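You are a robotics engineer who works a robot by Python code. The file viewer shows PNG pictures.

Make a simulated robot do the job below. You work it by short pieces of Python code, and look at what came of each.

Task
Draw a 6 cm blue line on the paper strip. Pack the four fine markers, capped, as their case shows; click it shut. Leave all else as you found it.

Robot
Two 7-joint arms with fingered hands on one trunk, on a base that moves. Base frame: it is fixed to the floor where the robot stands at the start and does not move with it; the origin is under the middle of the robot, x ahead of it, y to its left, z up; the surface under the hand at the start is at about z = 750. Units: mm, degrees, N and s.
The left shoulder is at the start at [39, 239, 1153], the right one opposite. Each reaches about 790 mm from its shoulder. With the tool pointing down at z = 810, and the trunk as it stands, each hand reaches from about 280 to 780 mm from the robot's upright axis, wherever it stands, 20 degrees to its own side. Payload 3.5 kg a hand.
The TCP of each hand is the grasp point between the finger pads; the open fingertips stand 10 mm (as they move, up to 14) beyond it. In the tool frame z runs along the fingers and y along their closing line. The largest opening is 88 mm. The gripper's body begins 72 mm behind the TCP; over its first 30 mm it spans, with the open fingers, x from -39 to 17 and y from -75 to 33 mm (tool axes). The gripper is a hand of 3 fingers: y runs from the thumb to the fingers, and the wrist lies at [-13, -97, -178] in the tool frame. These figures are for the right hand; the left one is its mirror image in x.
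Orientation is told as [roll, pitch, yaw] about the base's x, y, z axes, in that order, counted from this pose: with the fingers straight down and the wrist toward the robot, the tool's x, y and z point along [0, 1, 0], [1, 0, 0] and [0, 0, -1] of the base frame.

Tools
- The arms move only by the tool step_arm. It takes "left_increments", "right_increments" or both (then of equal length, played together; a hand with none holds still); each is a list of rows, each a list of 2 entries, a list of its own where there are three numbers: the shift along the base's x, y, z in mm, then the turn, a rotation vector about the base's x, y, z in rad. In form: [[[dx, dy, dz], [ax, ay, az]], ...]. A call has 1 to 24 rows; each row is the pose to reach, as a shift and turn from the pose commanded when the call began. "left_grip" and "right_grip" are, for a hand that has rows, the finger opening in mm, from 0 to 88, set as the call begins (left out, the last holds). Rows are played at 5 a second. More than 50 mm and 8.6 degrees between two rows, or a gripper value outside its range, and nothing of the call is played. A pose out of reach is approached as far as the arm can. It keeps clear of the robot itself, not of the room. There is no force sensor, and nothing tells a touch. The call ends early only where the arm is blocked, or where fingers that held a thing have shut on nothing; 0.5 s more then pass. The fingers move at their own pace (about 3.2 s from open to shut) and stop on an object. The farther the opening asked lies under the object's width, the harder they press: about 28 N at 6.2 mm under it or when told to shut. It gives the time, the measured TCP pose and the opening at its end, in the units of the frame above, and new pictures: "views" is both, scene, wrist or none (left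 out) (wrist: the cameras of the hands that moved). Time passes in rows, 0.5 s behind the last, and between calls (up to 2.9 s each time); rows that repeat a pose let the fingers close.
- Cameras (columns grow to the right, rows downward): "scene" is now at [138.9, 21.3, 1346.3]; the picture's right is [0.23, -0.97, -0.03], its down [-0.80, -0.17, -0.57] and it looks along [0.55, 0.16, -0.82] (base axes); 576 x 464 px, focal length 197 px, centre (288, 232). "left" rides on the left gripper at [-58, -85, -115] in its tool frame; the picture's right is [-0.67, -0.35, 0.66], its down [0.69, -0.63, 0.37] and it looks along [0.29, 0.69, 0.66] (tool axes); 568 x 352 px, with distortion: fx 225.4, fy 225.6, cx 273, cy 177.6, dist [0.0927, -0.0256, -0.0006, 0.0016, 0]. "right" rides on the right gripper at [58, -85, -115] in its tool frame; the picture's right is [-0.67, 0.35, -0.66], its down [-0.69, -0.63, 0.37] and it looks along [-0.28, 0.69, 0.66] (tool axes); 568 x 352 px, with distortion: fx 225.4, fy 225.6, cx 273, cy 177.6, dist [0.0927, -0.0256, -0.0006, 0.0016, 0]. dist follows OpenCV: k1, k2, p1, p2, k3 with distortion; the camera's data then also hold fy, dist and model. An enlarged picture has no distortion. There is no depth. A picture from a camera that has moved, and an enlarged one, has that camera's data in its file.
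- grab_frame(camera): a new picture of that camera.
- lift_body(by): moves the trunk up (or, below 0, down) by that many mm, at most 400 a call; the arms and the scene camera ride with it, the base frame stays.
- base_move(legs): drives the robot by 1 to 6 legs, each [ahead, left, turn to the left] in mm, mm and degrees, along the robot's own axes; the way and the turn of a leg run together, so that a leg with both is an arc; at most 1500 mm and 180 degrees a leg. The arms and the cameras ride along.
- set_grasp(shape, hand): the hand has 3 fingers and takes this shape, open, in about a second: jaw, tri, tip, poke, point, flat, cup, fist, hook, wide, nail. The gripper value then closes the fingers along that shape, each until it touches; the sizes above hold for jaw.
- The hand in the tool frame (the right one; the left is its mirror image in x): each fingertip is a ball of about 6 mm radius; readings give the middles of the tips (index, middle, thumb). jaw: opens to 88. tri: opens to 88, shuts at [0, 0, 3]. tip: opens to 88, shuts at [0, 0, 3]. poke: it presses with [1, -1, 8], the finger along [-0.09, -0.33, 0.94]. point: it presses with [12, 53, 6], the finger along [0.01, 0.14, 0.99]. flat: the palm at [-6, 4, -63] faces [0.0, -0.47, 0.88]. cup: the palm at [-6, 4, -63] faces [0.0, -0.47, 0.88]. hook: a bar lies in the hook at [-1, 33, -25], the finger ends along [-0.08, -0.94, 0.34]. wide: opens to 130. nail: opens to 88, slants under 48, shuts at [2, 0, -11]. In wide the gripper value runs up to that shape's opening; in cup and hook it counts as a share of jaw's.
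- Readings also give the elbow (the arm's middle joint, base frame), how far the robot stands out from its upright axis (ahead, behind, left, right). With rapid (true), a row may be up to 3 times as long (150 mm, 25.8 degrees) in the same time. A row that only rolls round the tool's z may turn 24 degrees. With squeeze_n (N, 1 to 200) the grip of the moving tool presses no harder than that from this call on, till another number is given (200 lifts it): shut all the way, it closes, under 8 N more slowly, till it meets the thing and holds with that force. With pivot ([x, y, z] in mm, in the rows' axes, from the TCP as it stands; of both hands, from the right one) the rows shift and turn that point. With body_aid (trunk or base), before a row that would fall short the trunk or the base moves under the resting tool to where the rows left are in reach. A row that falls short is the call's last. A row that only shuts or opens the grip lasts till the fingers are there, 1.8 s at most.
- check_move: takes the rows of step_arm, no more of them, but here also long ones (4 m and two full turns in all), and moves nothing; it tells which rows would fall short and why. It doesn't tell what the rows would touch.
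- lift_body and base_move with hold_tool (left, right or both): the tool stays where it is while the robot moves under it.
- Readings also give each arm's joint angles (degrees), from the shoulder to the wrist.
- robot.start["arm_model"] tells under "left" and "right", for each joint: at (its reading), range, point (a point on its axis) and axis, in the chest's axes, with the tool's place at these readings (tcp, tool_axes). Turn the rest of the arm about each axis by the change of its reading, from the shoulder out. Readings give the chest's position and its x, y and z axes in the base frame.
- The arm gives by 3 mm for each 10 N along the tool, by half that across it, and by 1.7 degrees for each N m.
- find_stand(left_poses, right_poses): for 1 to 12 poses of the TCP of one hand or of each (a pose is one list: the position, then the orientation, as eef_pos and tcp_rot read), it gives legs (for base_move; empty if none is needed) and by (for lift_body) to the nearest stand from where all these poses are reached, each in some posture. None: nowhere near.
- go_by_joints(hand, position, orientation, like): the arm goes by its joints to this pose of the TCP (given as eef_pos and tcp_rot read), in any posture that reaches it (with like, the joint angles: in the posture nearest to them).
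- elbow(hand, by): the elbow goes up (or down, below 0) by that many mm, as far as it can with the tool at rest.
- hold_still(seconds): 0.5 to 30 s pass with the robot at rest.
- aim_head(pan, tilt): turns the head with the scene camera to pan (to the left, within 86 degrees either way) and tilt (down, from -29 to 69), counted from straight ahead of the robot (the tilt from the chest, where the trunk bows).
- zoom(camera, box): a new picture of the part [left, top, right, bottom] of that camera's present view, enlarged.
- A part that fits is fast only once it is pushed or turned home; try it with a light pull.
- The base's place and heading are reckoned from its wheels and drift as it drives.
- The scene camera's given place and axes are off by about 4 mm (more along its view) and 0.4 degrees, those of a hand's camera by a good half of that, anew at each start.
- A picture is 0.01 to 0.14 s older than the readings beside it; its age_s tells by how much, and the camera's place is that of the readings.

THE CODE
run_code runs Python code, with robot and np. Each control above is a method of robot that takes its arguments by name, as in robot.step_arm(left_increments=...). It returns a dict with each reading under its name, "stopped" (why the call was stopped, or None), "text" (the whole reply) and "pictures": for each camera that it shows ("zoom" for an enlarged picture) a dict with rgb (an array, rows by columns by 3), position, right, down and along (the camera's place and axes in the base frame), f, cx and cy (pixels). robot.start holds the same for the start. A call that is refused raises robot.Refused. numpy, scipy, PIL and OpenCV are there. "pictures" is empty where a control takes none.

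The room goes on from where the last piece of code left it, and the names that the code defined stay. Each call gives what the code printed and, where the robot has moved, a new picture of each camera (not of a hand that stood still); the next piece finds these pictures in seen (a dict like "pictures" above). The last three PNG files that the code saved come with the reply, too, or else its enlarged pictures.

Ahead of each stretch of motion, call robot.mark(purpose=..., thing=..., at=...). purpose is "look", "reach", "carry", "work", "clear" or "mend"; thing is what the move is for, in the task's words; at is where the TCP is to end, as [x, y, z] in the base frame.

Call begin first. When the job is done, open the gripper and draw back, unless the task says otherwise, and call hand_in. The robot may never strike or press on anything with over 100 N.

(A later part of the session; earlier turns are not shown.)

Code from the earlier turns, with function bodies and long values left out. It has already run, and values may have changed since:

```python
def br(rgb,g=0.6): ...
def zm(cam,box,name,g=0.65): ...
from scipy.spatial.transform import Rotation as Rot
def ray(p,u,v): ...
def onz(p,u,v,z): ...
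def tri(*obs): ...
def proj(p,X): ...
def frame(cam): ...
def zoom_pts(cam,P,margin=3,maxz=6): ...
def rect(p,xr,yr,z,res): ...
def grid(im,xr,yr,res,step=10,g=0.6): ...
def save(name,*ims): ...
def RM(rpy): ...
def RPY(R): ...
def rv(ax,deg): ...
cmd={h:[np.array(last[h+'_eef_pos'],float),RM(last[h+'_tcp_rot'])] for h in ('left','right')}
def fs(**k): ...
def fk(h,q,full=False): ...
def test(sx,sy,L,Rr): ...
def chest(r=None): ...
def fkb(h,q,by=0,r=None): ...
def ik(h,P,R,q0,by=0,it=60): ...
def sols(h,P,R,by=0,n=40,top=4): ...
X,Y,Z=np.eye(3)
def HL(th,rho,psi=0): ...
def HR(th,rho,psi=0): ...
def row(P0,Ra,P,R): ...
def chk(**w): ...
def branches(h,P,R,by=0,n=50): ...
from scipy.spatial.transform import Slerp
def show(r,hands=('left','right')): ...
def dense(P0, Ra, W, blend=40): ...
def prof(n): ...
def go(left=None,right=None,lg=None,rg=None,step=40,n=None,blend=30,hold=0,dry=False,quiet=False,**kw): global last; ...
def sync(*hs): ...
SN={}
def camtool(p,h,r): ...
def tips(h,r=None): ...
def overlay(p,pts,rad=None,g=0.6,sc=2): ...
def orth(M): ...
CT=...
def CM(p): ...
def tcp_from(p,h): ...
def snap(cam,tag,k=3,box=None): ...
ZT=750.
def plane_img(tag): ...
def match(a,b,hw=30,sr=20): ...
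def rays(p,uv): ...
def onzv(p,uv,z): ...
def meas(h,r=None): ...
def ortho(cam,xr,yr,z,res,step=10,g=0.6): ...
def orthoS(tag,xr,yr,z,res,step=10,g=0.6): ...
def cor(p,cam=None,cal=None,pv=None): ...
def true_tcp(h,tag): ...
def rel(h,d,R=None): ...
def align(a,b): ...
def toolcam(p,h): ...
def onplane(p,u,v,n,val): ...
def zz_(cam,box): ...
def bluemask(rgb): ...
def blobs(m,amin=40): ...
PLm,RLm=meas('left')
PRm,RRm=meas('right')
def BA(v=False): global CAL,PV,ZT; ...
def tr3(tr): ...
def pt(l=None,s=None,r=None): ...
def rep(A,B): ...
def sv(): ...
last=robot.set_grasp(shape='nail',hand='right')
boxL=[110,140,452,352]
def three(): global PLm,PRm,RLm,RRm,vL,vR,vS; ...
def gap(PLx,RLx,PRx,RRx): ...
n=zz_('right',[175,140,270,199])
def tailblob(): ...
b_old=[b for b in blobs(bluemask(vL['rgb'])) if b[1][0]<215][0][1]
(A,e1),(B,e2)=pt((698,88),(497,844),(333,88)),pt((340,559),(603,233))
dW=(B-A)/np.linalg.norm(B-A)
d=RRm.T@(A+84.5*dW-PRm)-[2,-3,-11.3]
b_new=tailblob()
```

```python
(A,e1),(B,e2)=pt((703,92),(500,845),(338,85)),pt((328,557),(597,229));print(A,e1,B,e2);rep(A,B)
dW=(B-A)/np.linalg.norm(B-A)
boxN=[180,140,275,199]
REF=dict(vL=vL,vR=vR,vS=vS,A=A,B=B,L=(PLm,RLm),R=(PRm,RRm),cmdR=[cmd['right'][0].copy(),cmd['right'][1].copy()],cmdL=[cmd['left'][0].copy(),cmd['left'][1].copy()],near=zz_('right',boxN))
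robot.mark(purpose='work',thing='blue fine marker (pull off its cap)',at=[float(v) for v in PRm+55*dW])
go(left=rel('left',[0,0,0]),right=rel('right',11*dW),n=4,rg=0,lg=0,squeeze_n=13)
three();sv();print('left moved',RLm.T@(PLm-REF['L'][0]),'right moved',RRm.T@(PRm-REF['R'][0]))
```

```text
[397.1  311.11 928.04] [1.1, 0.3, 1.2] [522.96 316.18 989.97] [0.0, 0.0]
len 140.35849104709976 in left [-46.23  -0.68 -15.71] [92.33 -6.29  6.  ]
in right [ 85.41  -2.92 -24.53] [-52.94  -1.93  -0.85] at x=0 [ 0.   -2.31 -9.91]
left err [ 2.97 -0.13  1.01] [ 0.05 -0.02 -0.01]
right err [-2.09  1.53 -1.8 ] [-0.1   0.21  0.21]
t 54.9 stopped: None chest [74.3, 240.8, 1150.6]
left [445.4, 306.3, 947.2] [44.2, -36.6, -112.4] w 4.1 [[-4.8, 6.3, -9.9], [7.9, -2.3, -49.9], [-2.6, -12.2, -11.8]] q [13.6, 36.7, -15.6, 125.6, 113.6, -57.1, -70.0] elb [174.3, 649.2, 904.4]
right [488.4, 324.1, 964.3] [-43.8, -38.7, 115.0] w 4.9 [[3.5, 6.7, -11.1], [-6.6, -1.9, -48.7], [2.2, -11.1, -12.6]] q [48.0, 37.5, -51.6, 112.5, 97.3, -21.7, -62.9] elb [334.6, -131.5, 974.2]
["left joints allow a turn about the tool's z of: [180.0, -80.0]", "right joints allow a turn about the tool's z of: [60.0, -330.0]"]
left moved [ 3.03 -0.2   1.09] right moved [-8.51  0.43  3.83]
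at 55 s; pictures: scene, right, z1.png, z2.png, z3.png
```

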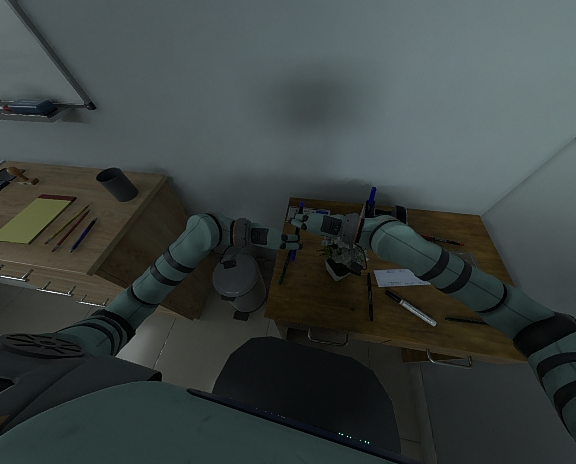

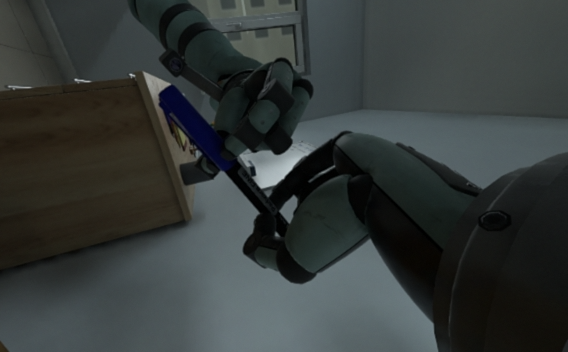

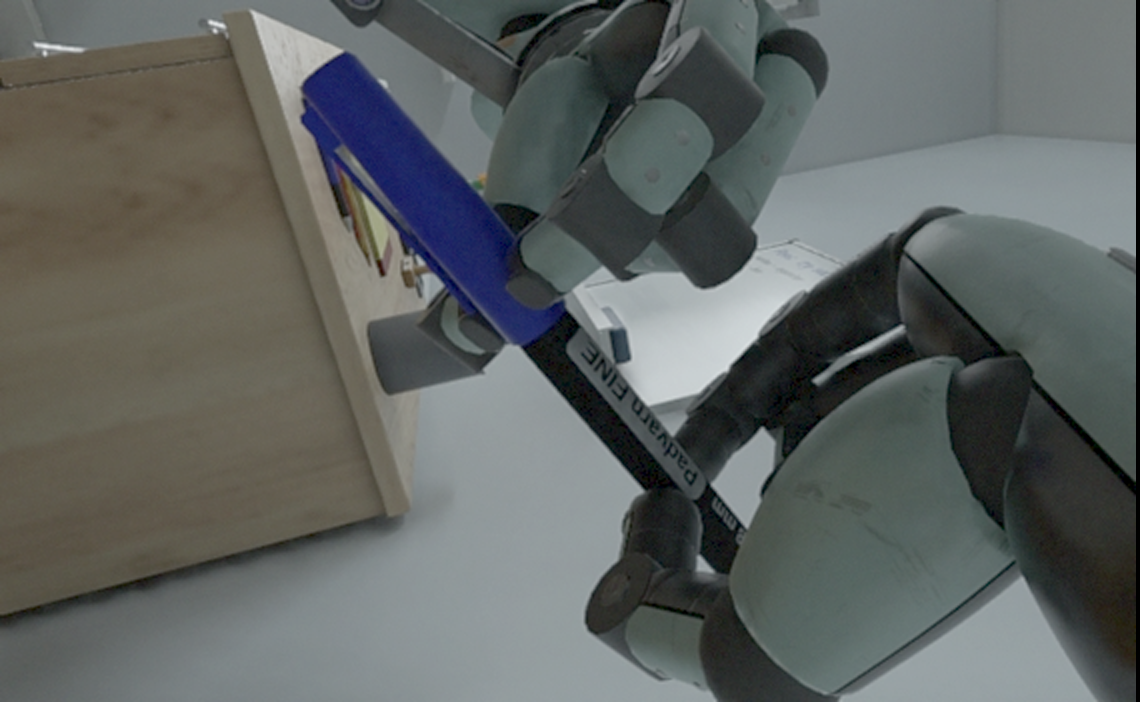

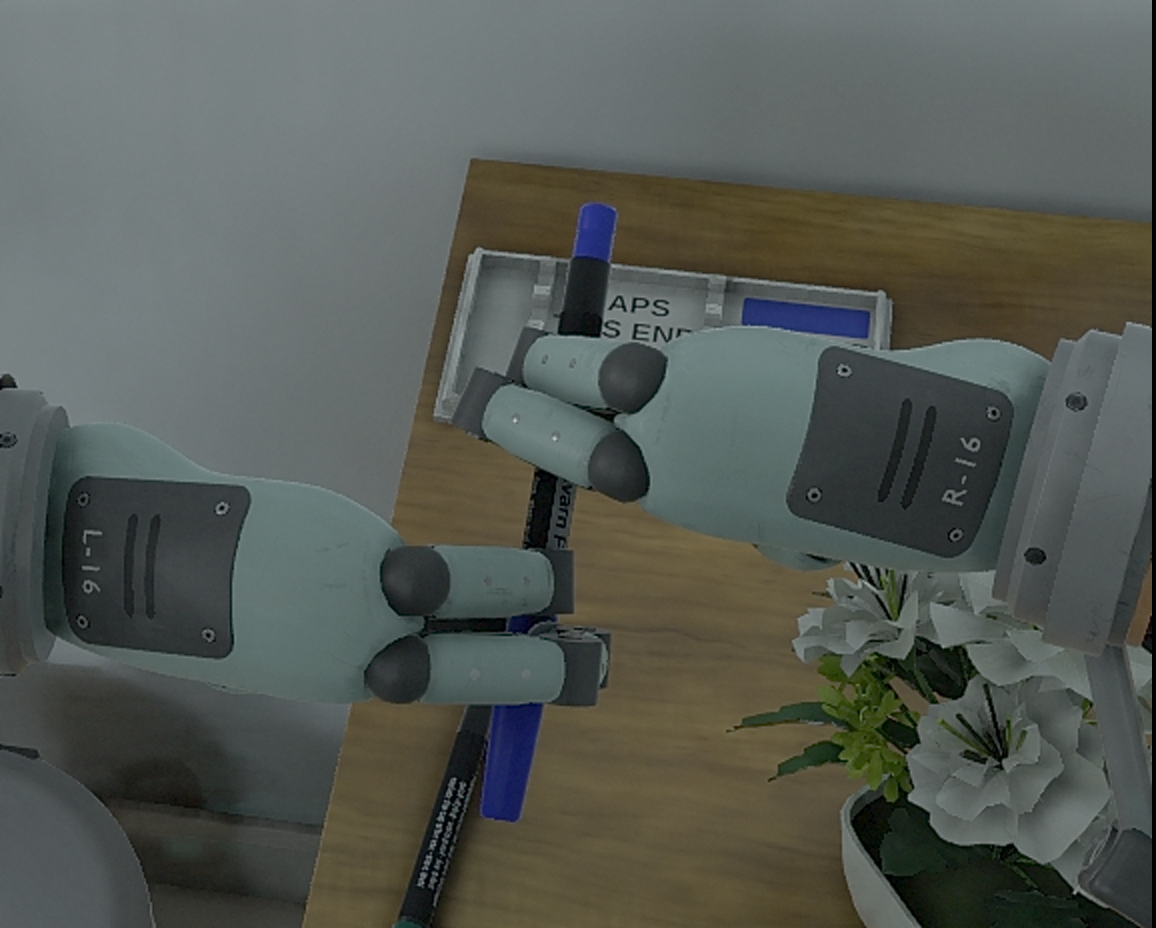

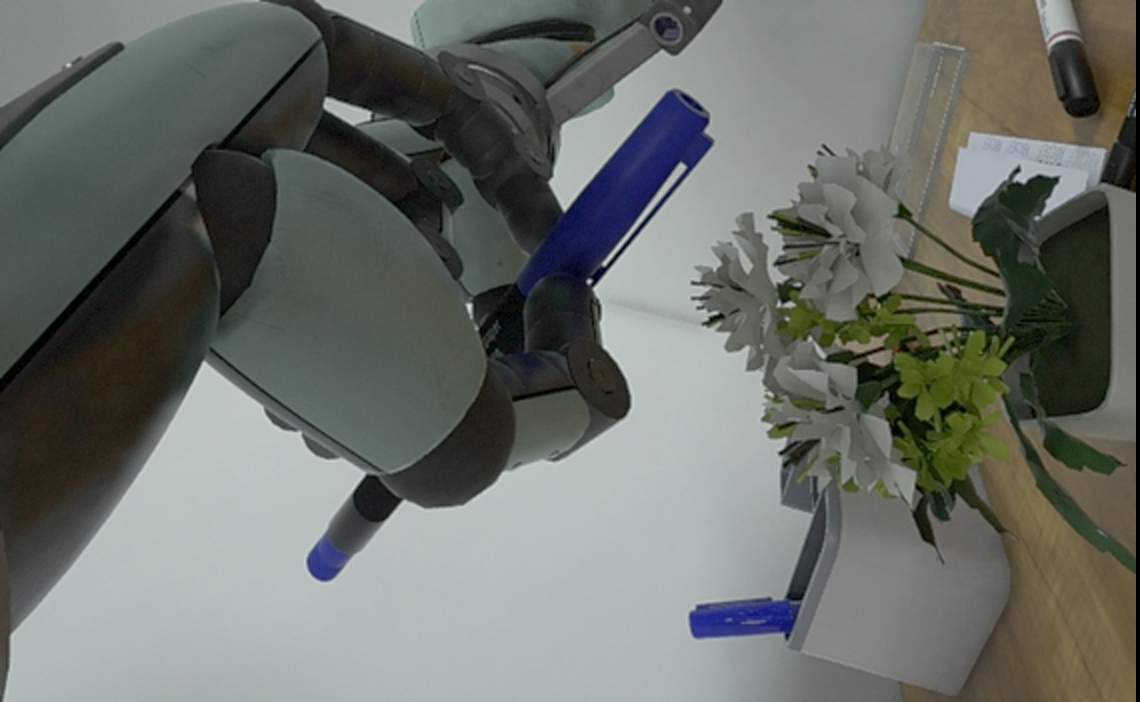

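```python
go(right=rel('right',6*dW),n=2)
three();sv();print('left moved',RLm.T@(PLm-REF['L'][0]),'right moved',RRm.T@(PRm-REF['R'][0]));show(last,['left'])
```

```text
right err [ 1.91  1.65 -0.61] [-0.03  0.22  0.18]
t 55.8 stopped: None chest [74.4, 240.8, 1150.6]
right [497.0, 325.9, 969.3] [-43.6, -38.9, 115.0] w 4.0 [[3.5, 6.7, -9.4], [-6.6, -1.9, -48.7], [2.0, -9.7, -12.1]] q [48.9, 37.0, -50.8, 111.0, 99.5, -22.6, -64.1] elb [337.6, -128.8, 977.4]
["right joints allow a turn about the tool's z of: [60.0, -330.0]"]
left moved [0.79 0.36 0.23] right moved [-18.41  -0.02   6.  ]
t 55.8 stopped: None chest [74.4, 240.8, 1150.6]
left [443.3, 307.3, 945.8] [44.2, -36.6, -112.4] w 4.3 [[-2.7, 5.5, -10.0], [7.9, -2.3, -49.9], [-5.2, -11.9, -10.2]] q [13.2, 36.6, -15.7, 125.9, 113.4, -57.1, -70.2] elb [172.9, 649.3, 903.3]
["right joints allow a turn about the tool's z of: [60.0, -330.0]"]
at 56 s; pictures: scene, right, z1.png, z2.png, z3.png
```

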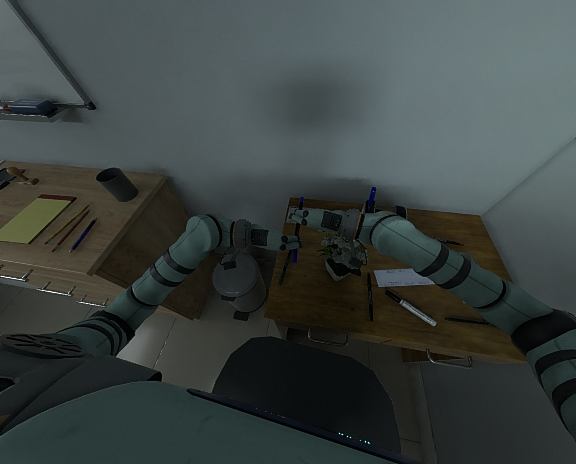

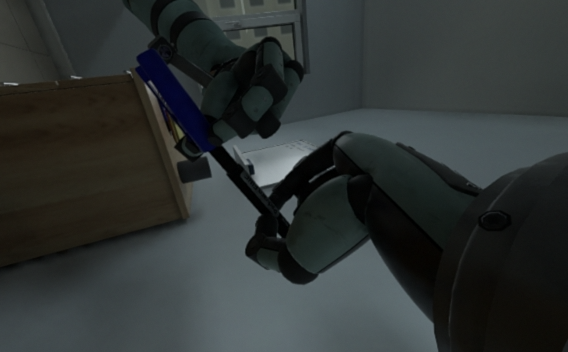

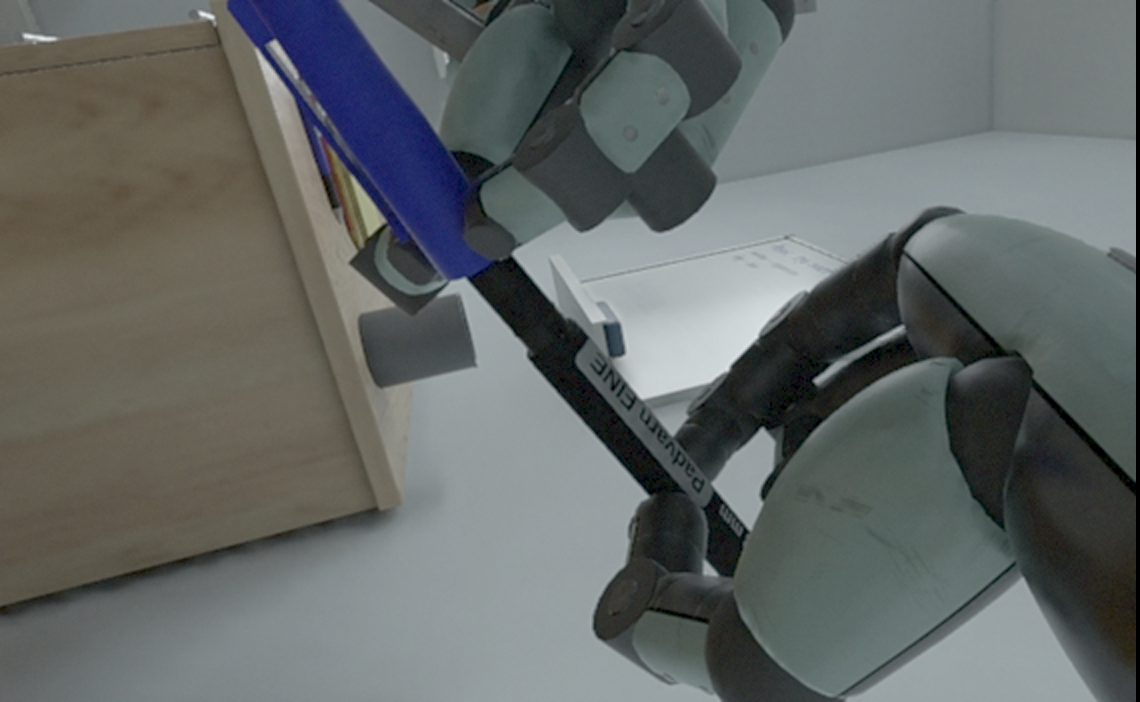

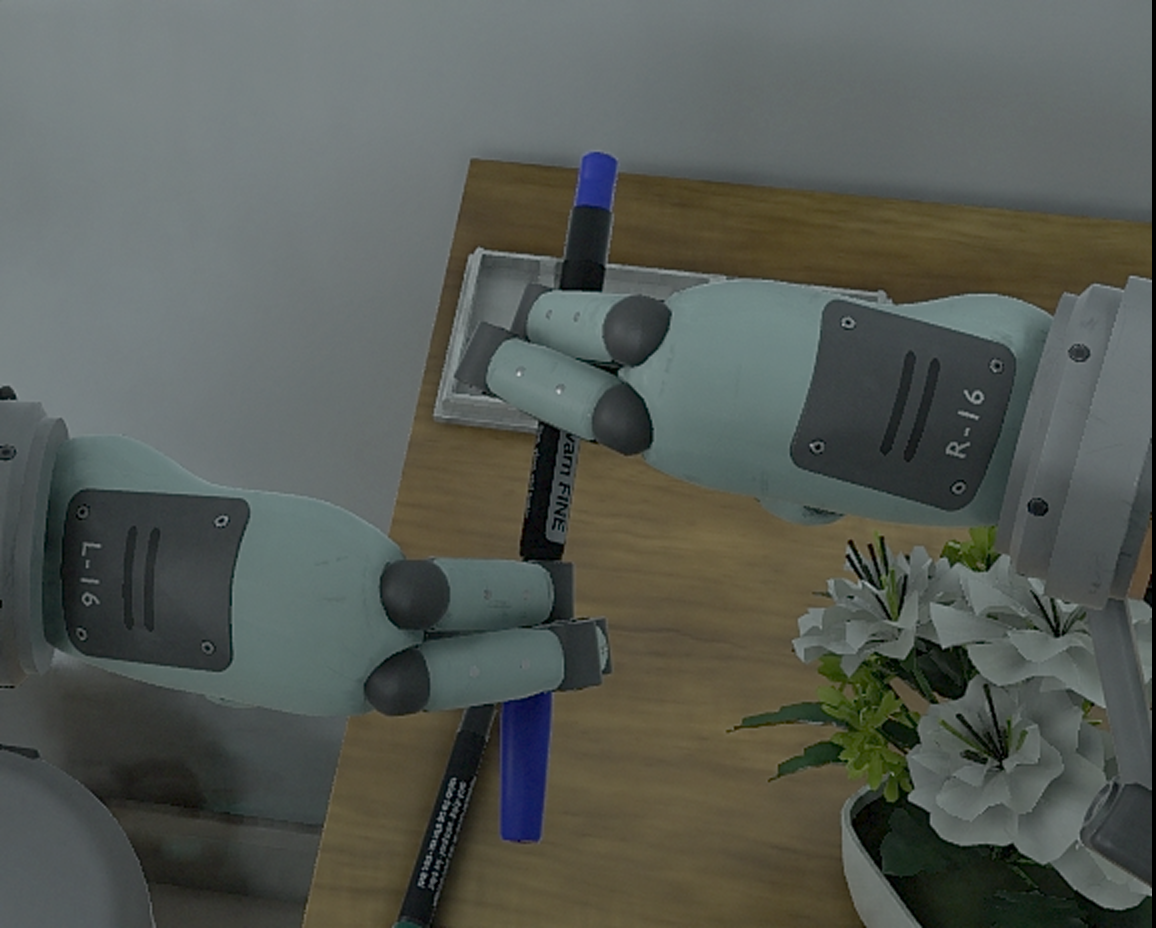

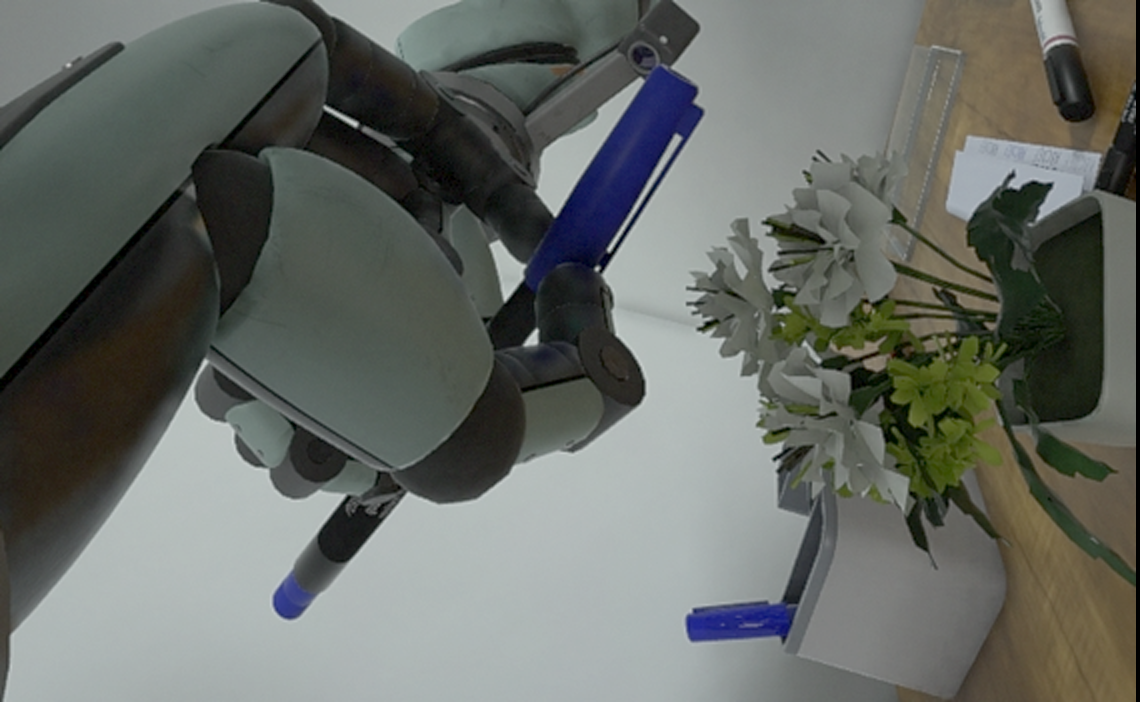

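```python
REF['half']=dict(vL=vL,vR=vR,vS=vS,L=(PLm,RLm),R=(PRm,RRm))
go(left=rel('left',[0,0,0]),right=rel('right',36*dW),step=10,lg=0,rg=0,squeeze_n=10)
boxR=[40,20,410,249];boxS=[240,165,360,262]
three();sv()
```

```text
left err [ 0.45 -0.13  0.58] [-0.01  0.02 -0.02]
right err [-0.15  1.26 -1.1 ] [-0.04  0.3   0.18]
t 57.3 stopped: None chest [74.4, 240.9, 1150.6]
left [443.2, 307.4, 945.9] [44.2, -36.6, -112.4] w 4.1 [[-2.7, 5.5, -10.0], [7.9, -2.3, -49.9], [-3.4, -11.8, -10.8]] q [13.2, 36.6, -15.7, 125.9, 113.4, -57.1, -70.2] elb [171.2, 648.8, 905.4]
right [527.4, 326.9, 983.6] [-43.6, -38.9, 115.0] w 2.9 [[6.7, 5.1, -9.7], [-6.6, -1.9, -48.7], [1.3, -10.3, -12.4]] q [51.4, 34.9, -47.4, 105.2, 107.8, -27.5, -68.4] elb [349.1, -111.6, 981.3]
["left joints allow a turn about the tool's z of: [180.0, -80.0]", "right joints allow a turn about the tool's z of: [10.0, -340.0]"]
at 57 s; pictures: scene, right, z1.png, z2.png, z3.png
```

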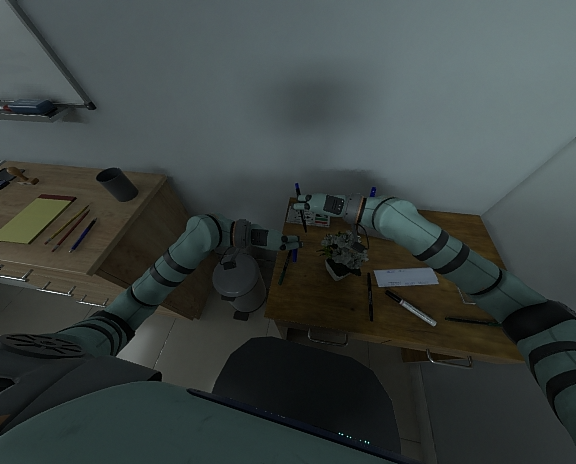

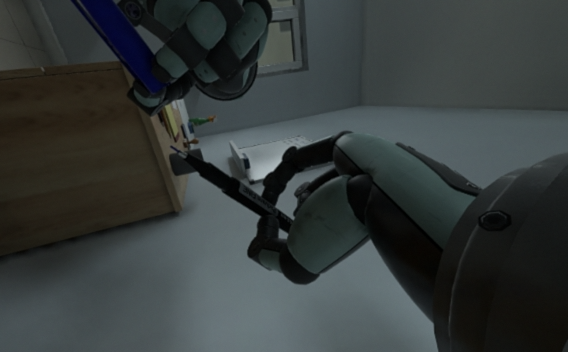

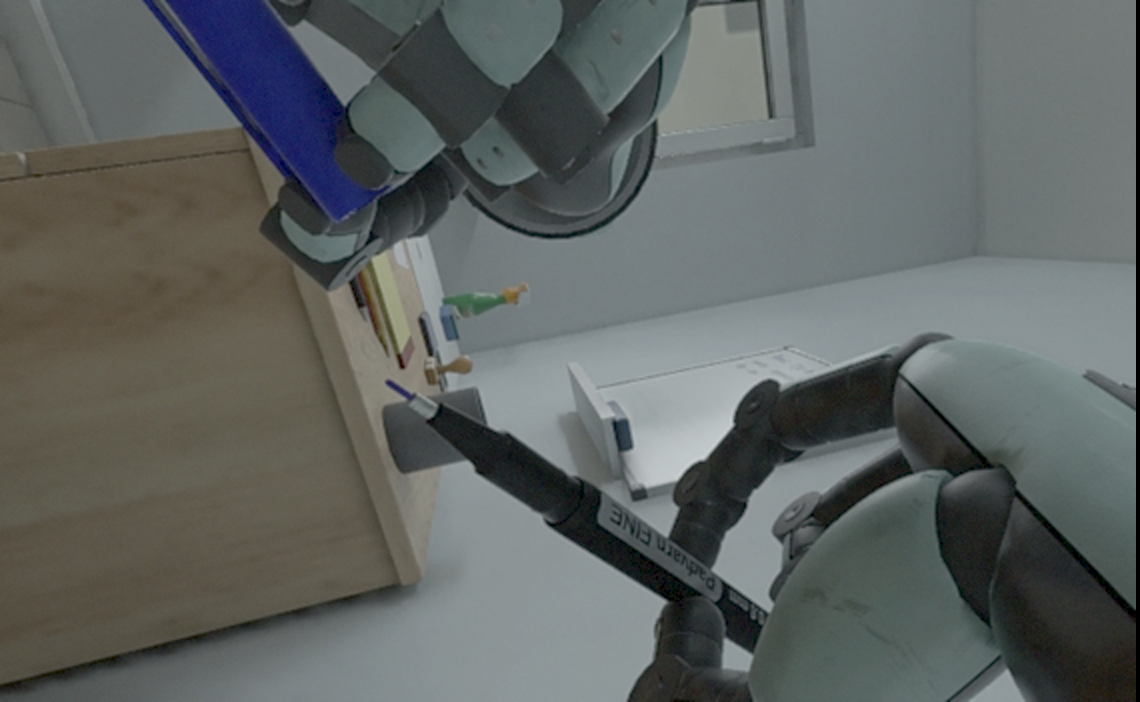

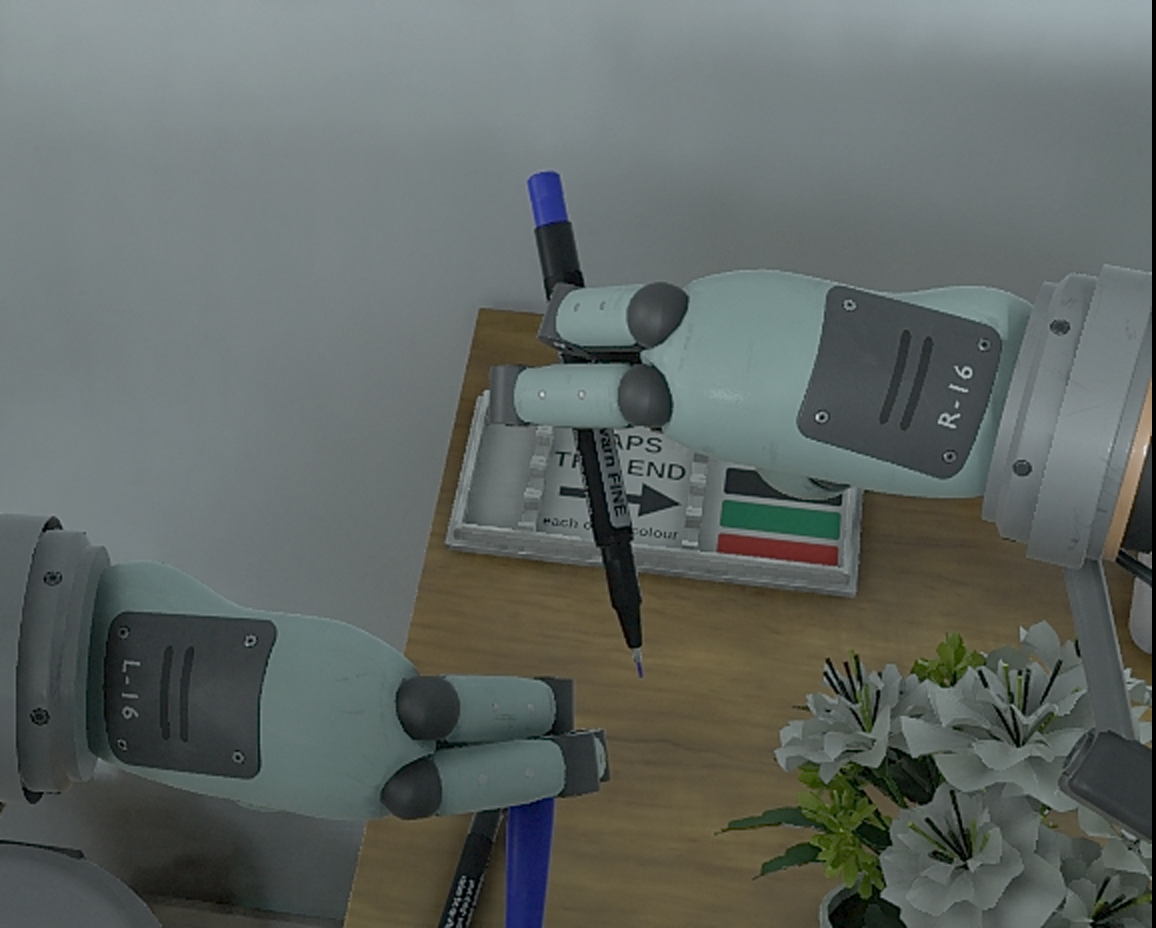

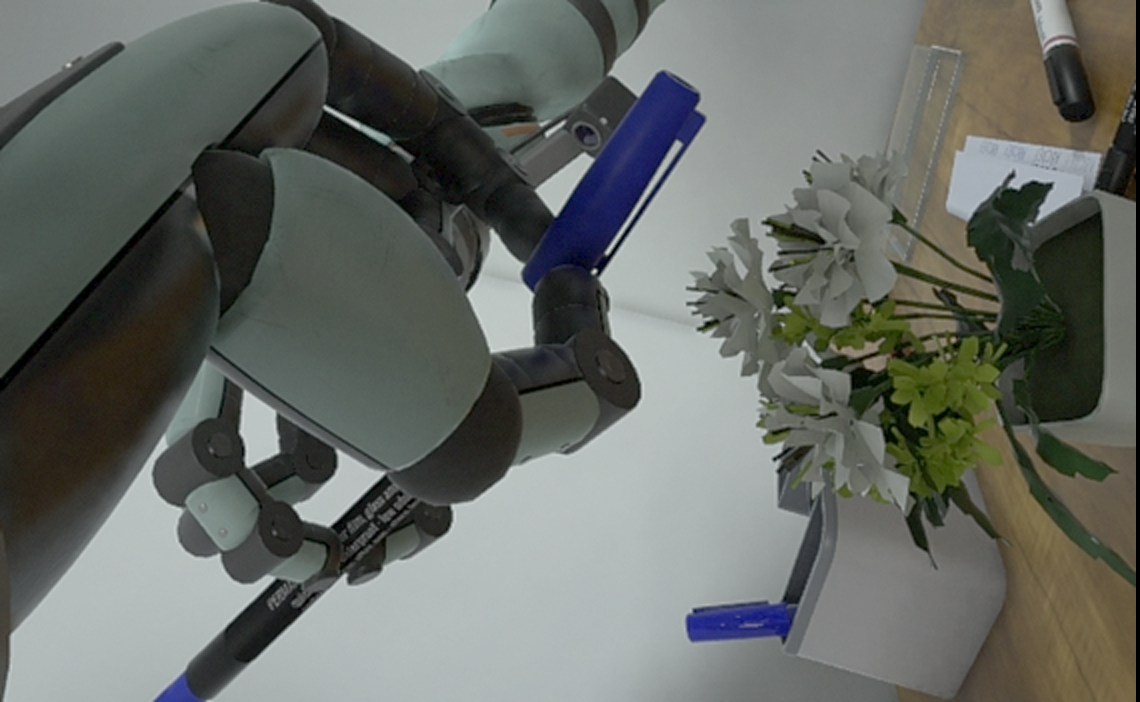

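```python
(Nb,e1),(Tp,e2)=pt(None,(641,677),(387,381)),pt((197,689),(551,224));print(Nb,e1,Tp,e2);rep(Nb,Tp)
old=vR;three()
save('z1.png',br(old['rgb'],.5),br(vR['rgb'],.5))
n=zoom_pts('left',tips('right')[[0,2]],margin=20);save('z2.png',overlay(n,[[0,0,0]],g=0.5))
boxP=[150,125,340,285];n=zz_('right',boxP);save('z3.png',overlay(n,[[0,0,0]],g=0.45));pen0=n
```

```text
[465.13 291.92 947.33] [0.3, 0.3] [ 551.04  334.33 1010.96] [1.0, 1.0]
len 115.01720499482946 in left [17.58  3.8  18.54] [128.42 -16.19  -4.78]
in right [ 68.32 -27.13 -30.23] [-34.22  14.5    1.1 ] at x=0 [ 0.    0.6  -9.36]
at 57 s; pictures: z1.png, z2.png, z3.png
```

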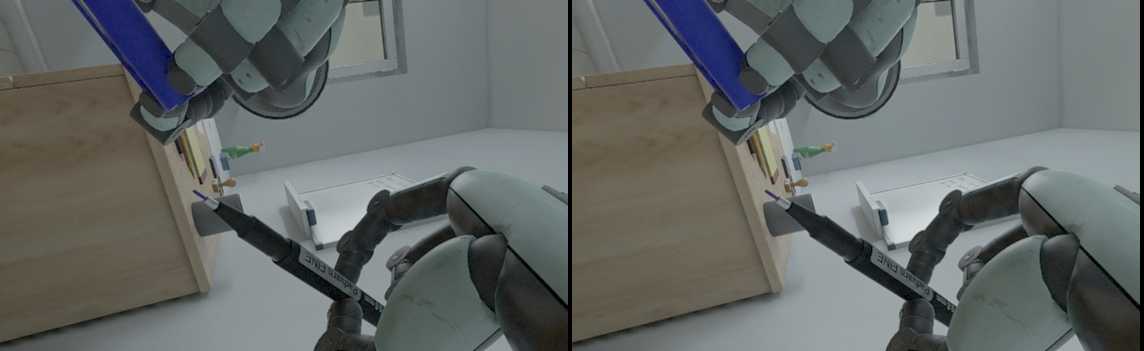

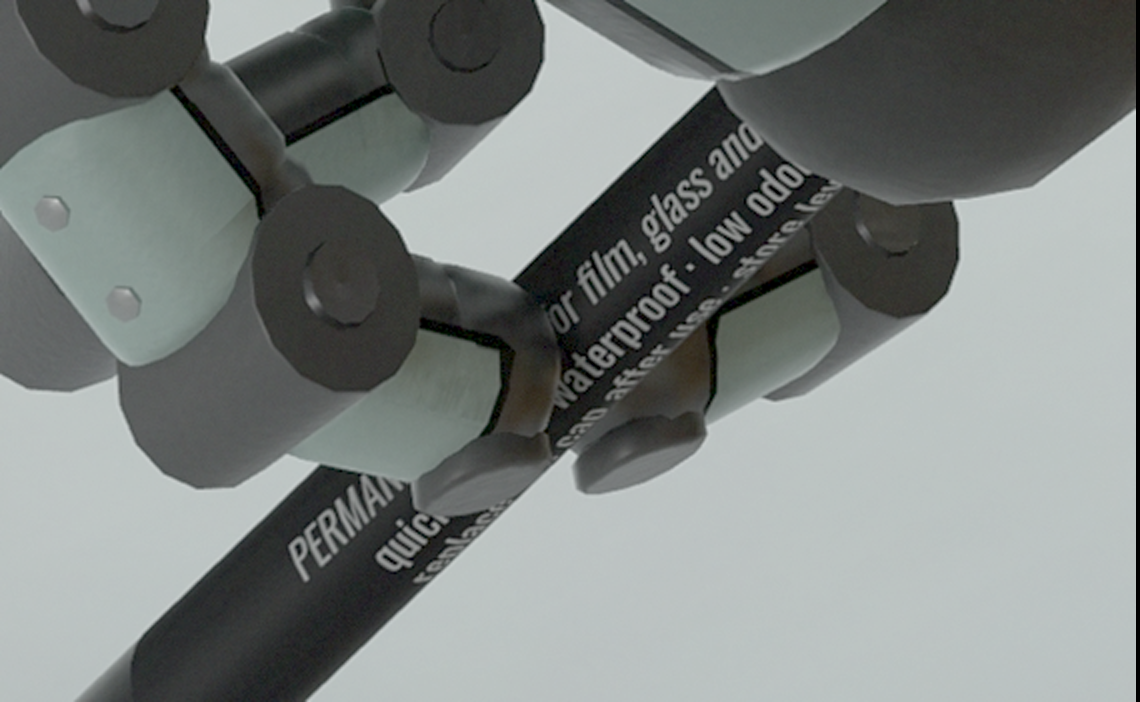

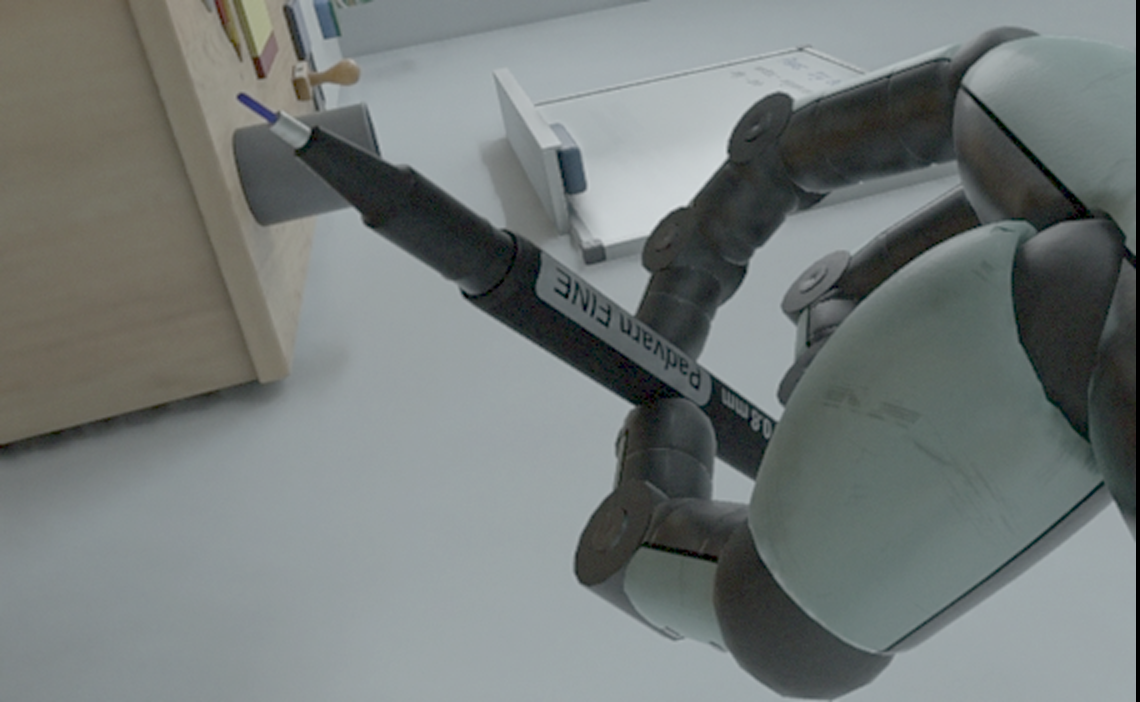

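```python
nibR=RRm.T@(Nb-PRm); uR=RRm.T@(Nb-Tp); uR/=np.linalg.norm(uR)
def drawR(psi,t):
    c=CT['right'][0]-nibR; e=c-(c@uR)*uR; e/=np.linalg.norm(e)
    g=np.cos(np.radians(t))*uR-np.sin(np.radians(t))*e
    f=Z-(Z@g)*g; f/=np.linalg.norm(f); l=np.cross(-g,f)
    return rv(Z,psi)@np.stack([f,l,-g])
save('z1.png',orthoS('S1',(440,590),(-130,100),ZT+1.5,0.25))
sync('right')
for psi in (25,35,45,55):
    RD=drawR(psi,42); N0=np.array([512,-5,752.]); PD=N0-RD@nibR
    print(psi,PD,RPY(RD),'cam',PD+RD@CT['right'][0],'wrist',PD+RD@[-13,-97,-178],'thumbIP',PD+RD@[9,-32,-20],'u',RD@uR)
    WR=[(np.array([530,200,990.]),cmd['right'][1]),(PD+[0,10,190],RD),(PD+[0,0,28],RD)]
    chk(right=WR+[(PD,RD),(PD+[16,-58,-3],RD)])
    q,ok=ik('right',PD,RD,last['right_joint angles']);print(q,ok,fkb('right',q)[2][3])
```

```text
25 [544.38  43.49 806.02] [-71.58   2.52 115.84] cam [467.04 -89.57 790.94] wrist [ 437.01 -112.83  878.8 ] thumbIP [538.72   5.12 805.21] u [-0.31 -0.59 -0.74]
every row is in reach
right fingertips at the last pose, as now bent (base frame): [[548.0, -14.0, 800.0], [522.0, -35.0, 826.0], [555.0, -28.0, 807.0]]
[  11.27   44.66  -19.24   97.15  127.23  -48.86 -147.6 ] True [ 168.2  -202.47  925.98]
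35 [535.47  48.37 806.02] [-71.58   2.52 125.84] cam [482.41 -96.09 790.94] wrist [ 456.87 -124.22  878.8 ] thumbIP [536.56   9.6  805.21] u [-0.21 -0.64 -0.74]
every row is in reach
right fingertips at the last pose, as now bent (base frame): [[539.0, -12.0, 800.0], [517.0, -36.0, 826.0], [549.0, -24.0, 807.0]]
[  14.19   43.68  -18.03   92.13  134.5   -64.15 -148.18] True [ 183.08 -197.62  925.41]
45 [525.85  51.64 806.02] [-71.58   2.52 135.84] cam [498.68 -99.84 790.94] wrist [ 478.41 -131.98  878.8 ] thumbIP [533.65  13.64 805.21] u [-0.09 -0.66 -0.74]
every row is in reach
right fingertips at the last pose, as now bent (base frame): [[530.0, -11.0, 800.0], [513.0, -39.0, 826.0], [542.0, -22.0, 807.0]]
[  18.1    43.48  -18.76   86.67  141.43  -78.23 -148.05] True [ 202.5  -194.32  928.88]
55 [515.8   53.18 806.02] [-71.58   2.52 145.84] cam [ 515.35 -100.71  790.94] wrist [ 500.97 -135.88  878.8 ] thumbIP [530.08  17.12 805.21] u [ 0.02 -0.67 -0.74]
every row is in reach
right fingertips at the last pose, as now bent (base frame): [[521.0, -11.0, 800.0], [509.0, -42.0, 826.0], [534.0, -20.0, 807.0]]
[  22.6    43.31  -20.63   80.87  148.07  -91.95 -147.16] True [ 224.34 -189.93  934.28]
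at 57 s; pictures: scene, z1.png
```

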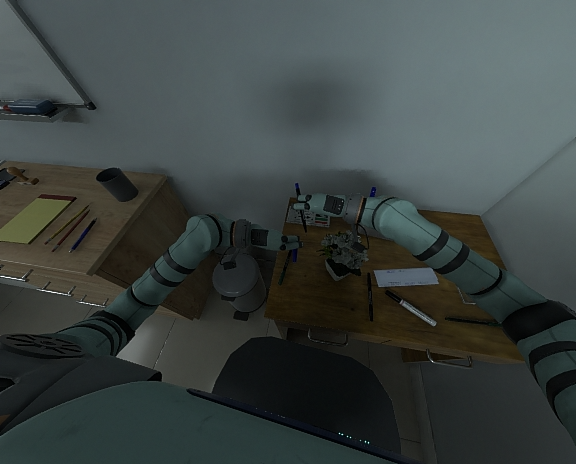

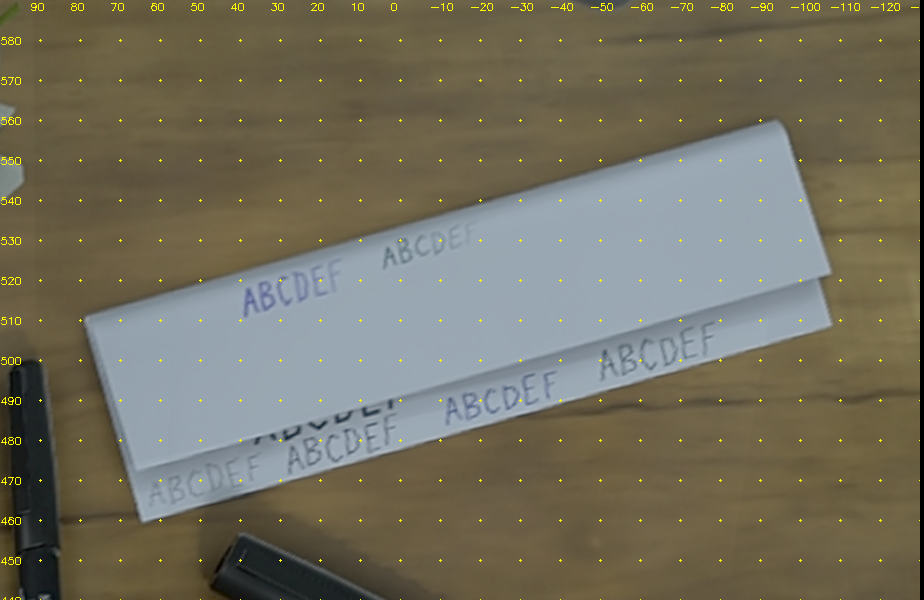

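```python
RD=drawR(28,43); N0=np.array([515,-16,754.]); PD=N0-RD@nibR
Rc=cmd['right'][1]; Rmid=Slerp([0,1],Rot.from_matrix([Rc,RD]))(0.35).as_matrix()
WR=[(np.array([535,230,1000.]),Rmid),(PD+[0,20,175],RD),(PD+[0,0,28],RD)]
Pp,Rp,_=dense(*cmd['right'],WR,45)
for i in range(0,400,40): print(Pp[i],'nib',Pp[i]+Rp[i]@nibR,'cam',Pp[i]+Rp[i]@CT['right'][0])
r=go(right=WR,dry=True,step=35,blend=45)
robot.mark(purpose='carry',thing='blue fine marker to the paper strip',at=[float(v) for v in PD])
if 'every row' in r['text']:
    go(right=WR,step=35,blend=45)
    pen1=zz_('right',boxP);save('z1.png',overlay(pen1,[[0,0,0]],g=0.5))
    PRm,RRm=meas('right');vS=zoom_pts('scene',[PRm+RRm@nibR,PRm+RRm@(nibR-128*uR),N0],margin=15);save('z2.png',overlay(cor(vS,'scene'),[PRm+RRm@nibR]))
    snap('right','R1',3);save('z3.png',br(SN['R1']['rgb']))
```

```text
[526.63 326.34 984.08] nib [465.13 291.92 947.33] cam [455.9 190.3 964. ]
[530.27 284.4  991.01] nib [472.7  248.16 949.9 ] cam [460.04 147.96 971.98]
[533.75 242.58 996.53] nib [480.55 204.21 951.66] cam [463.9  105.8  978.62]
[536.61 201.21 996.73] nib [488.13 160.41 948.76] cam [467.    64.15 980.  ]
[539.   160.19 992.82] nib [495.51 116.72 942.44] cam [469.48  22.93 977.3 ]
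[541.34 119.18 988.6 ] nib [503.04  72.86 936.59] cam [471.8  -18.19 974.31]
[543.56  80.08 982.27] nib [510.27  30.92 929.43] cam [473.85 -57.32 969.14]
[544.81  55.57 959.81] nib [514.33   4.77 906.82] cam [474.96 -81.82 947.32]
[545.01  46.65 920.11] nib [515.    -4.42 867.11] cam [475.13 -90.74 907.71]
[545.01  40.78 877.01] nib [515.   -10.28 824.01] cam [475.13 -96.6  864.62]
15 rows: every row is in reach
right fingertips at the last pose, as now bent (base frame): [[533.0, 34.0, 832.0], [508.0, 13.0, 858.0], [541.0, 21.0, 839.0]]
right err [ 1.52 -2.4  -0.45] [ 0.21  0.13 -0.22]
t 61.3 stopped: None chest [73.3, 239.4, 1151.9]
right [546.8, 33.9, 833.9] [-70.7, 2.8, 118.8] w 3.0 [[9.0, 5.2, -10.9], [-6.6, -1.9, -48.7], [2.7, -10.7, -11.8]] q [12.2, 46.6, -15.4, 98.9, 128.5, -55.8, -141.3] elb [170.2, -208.9, 934.3]
["right joints allow a turn about the tool's z of: [160.0, -290.0]"]
at 61 s; pictures: scene, right, z1.png, z2.png, z3.png
```

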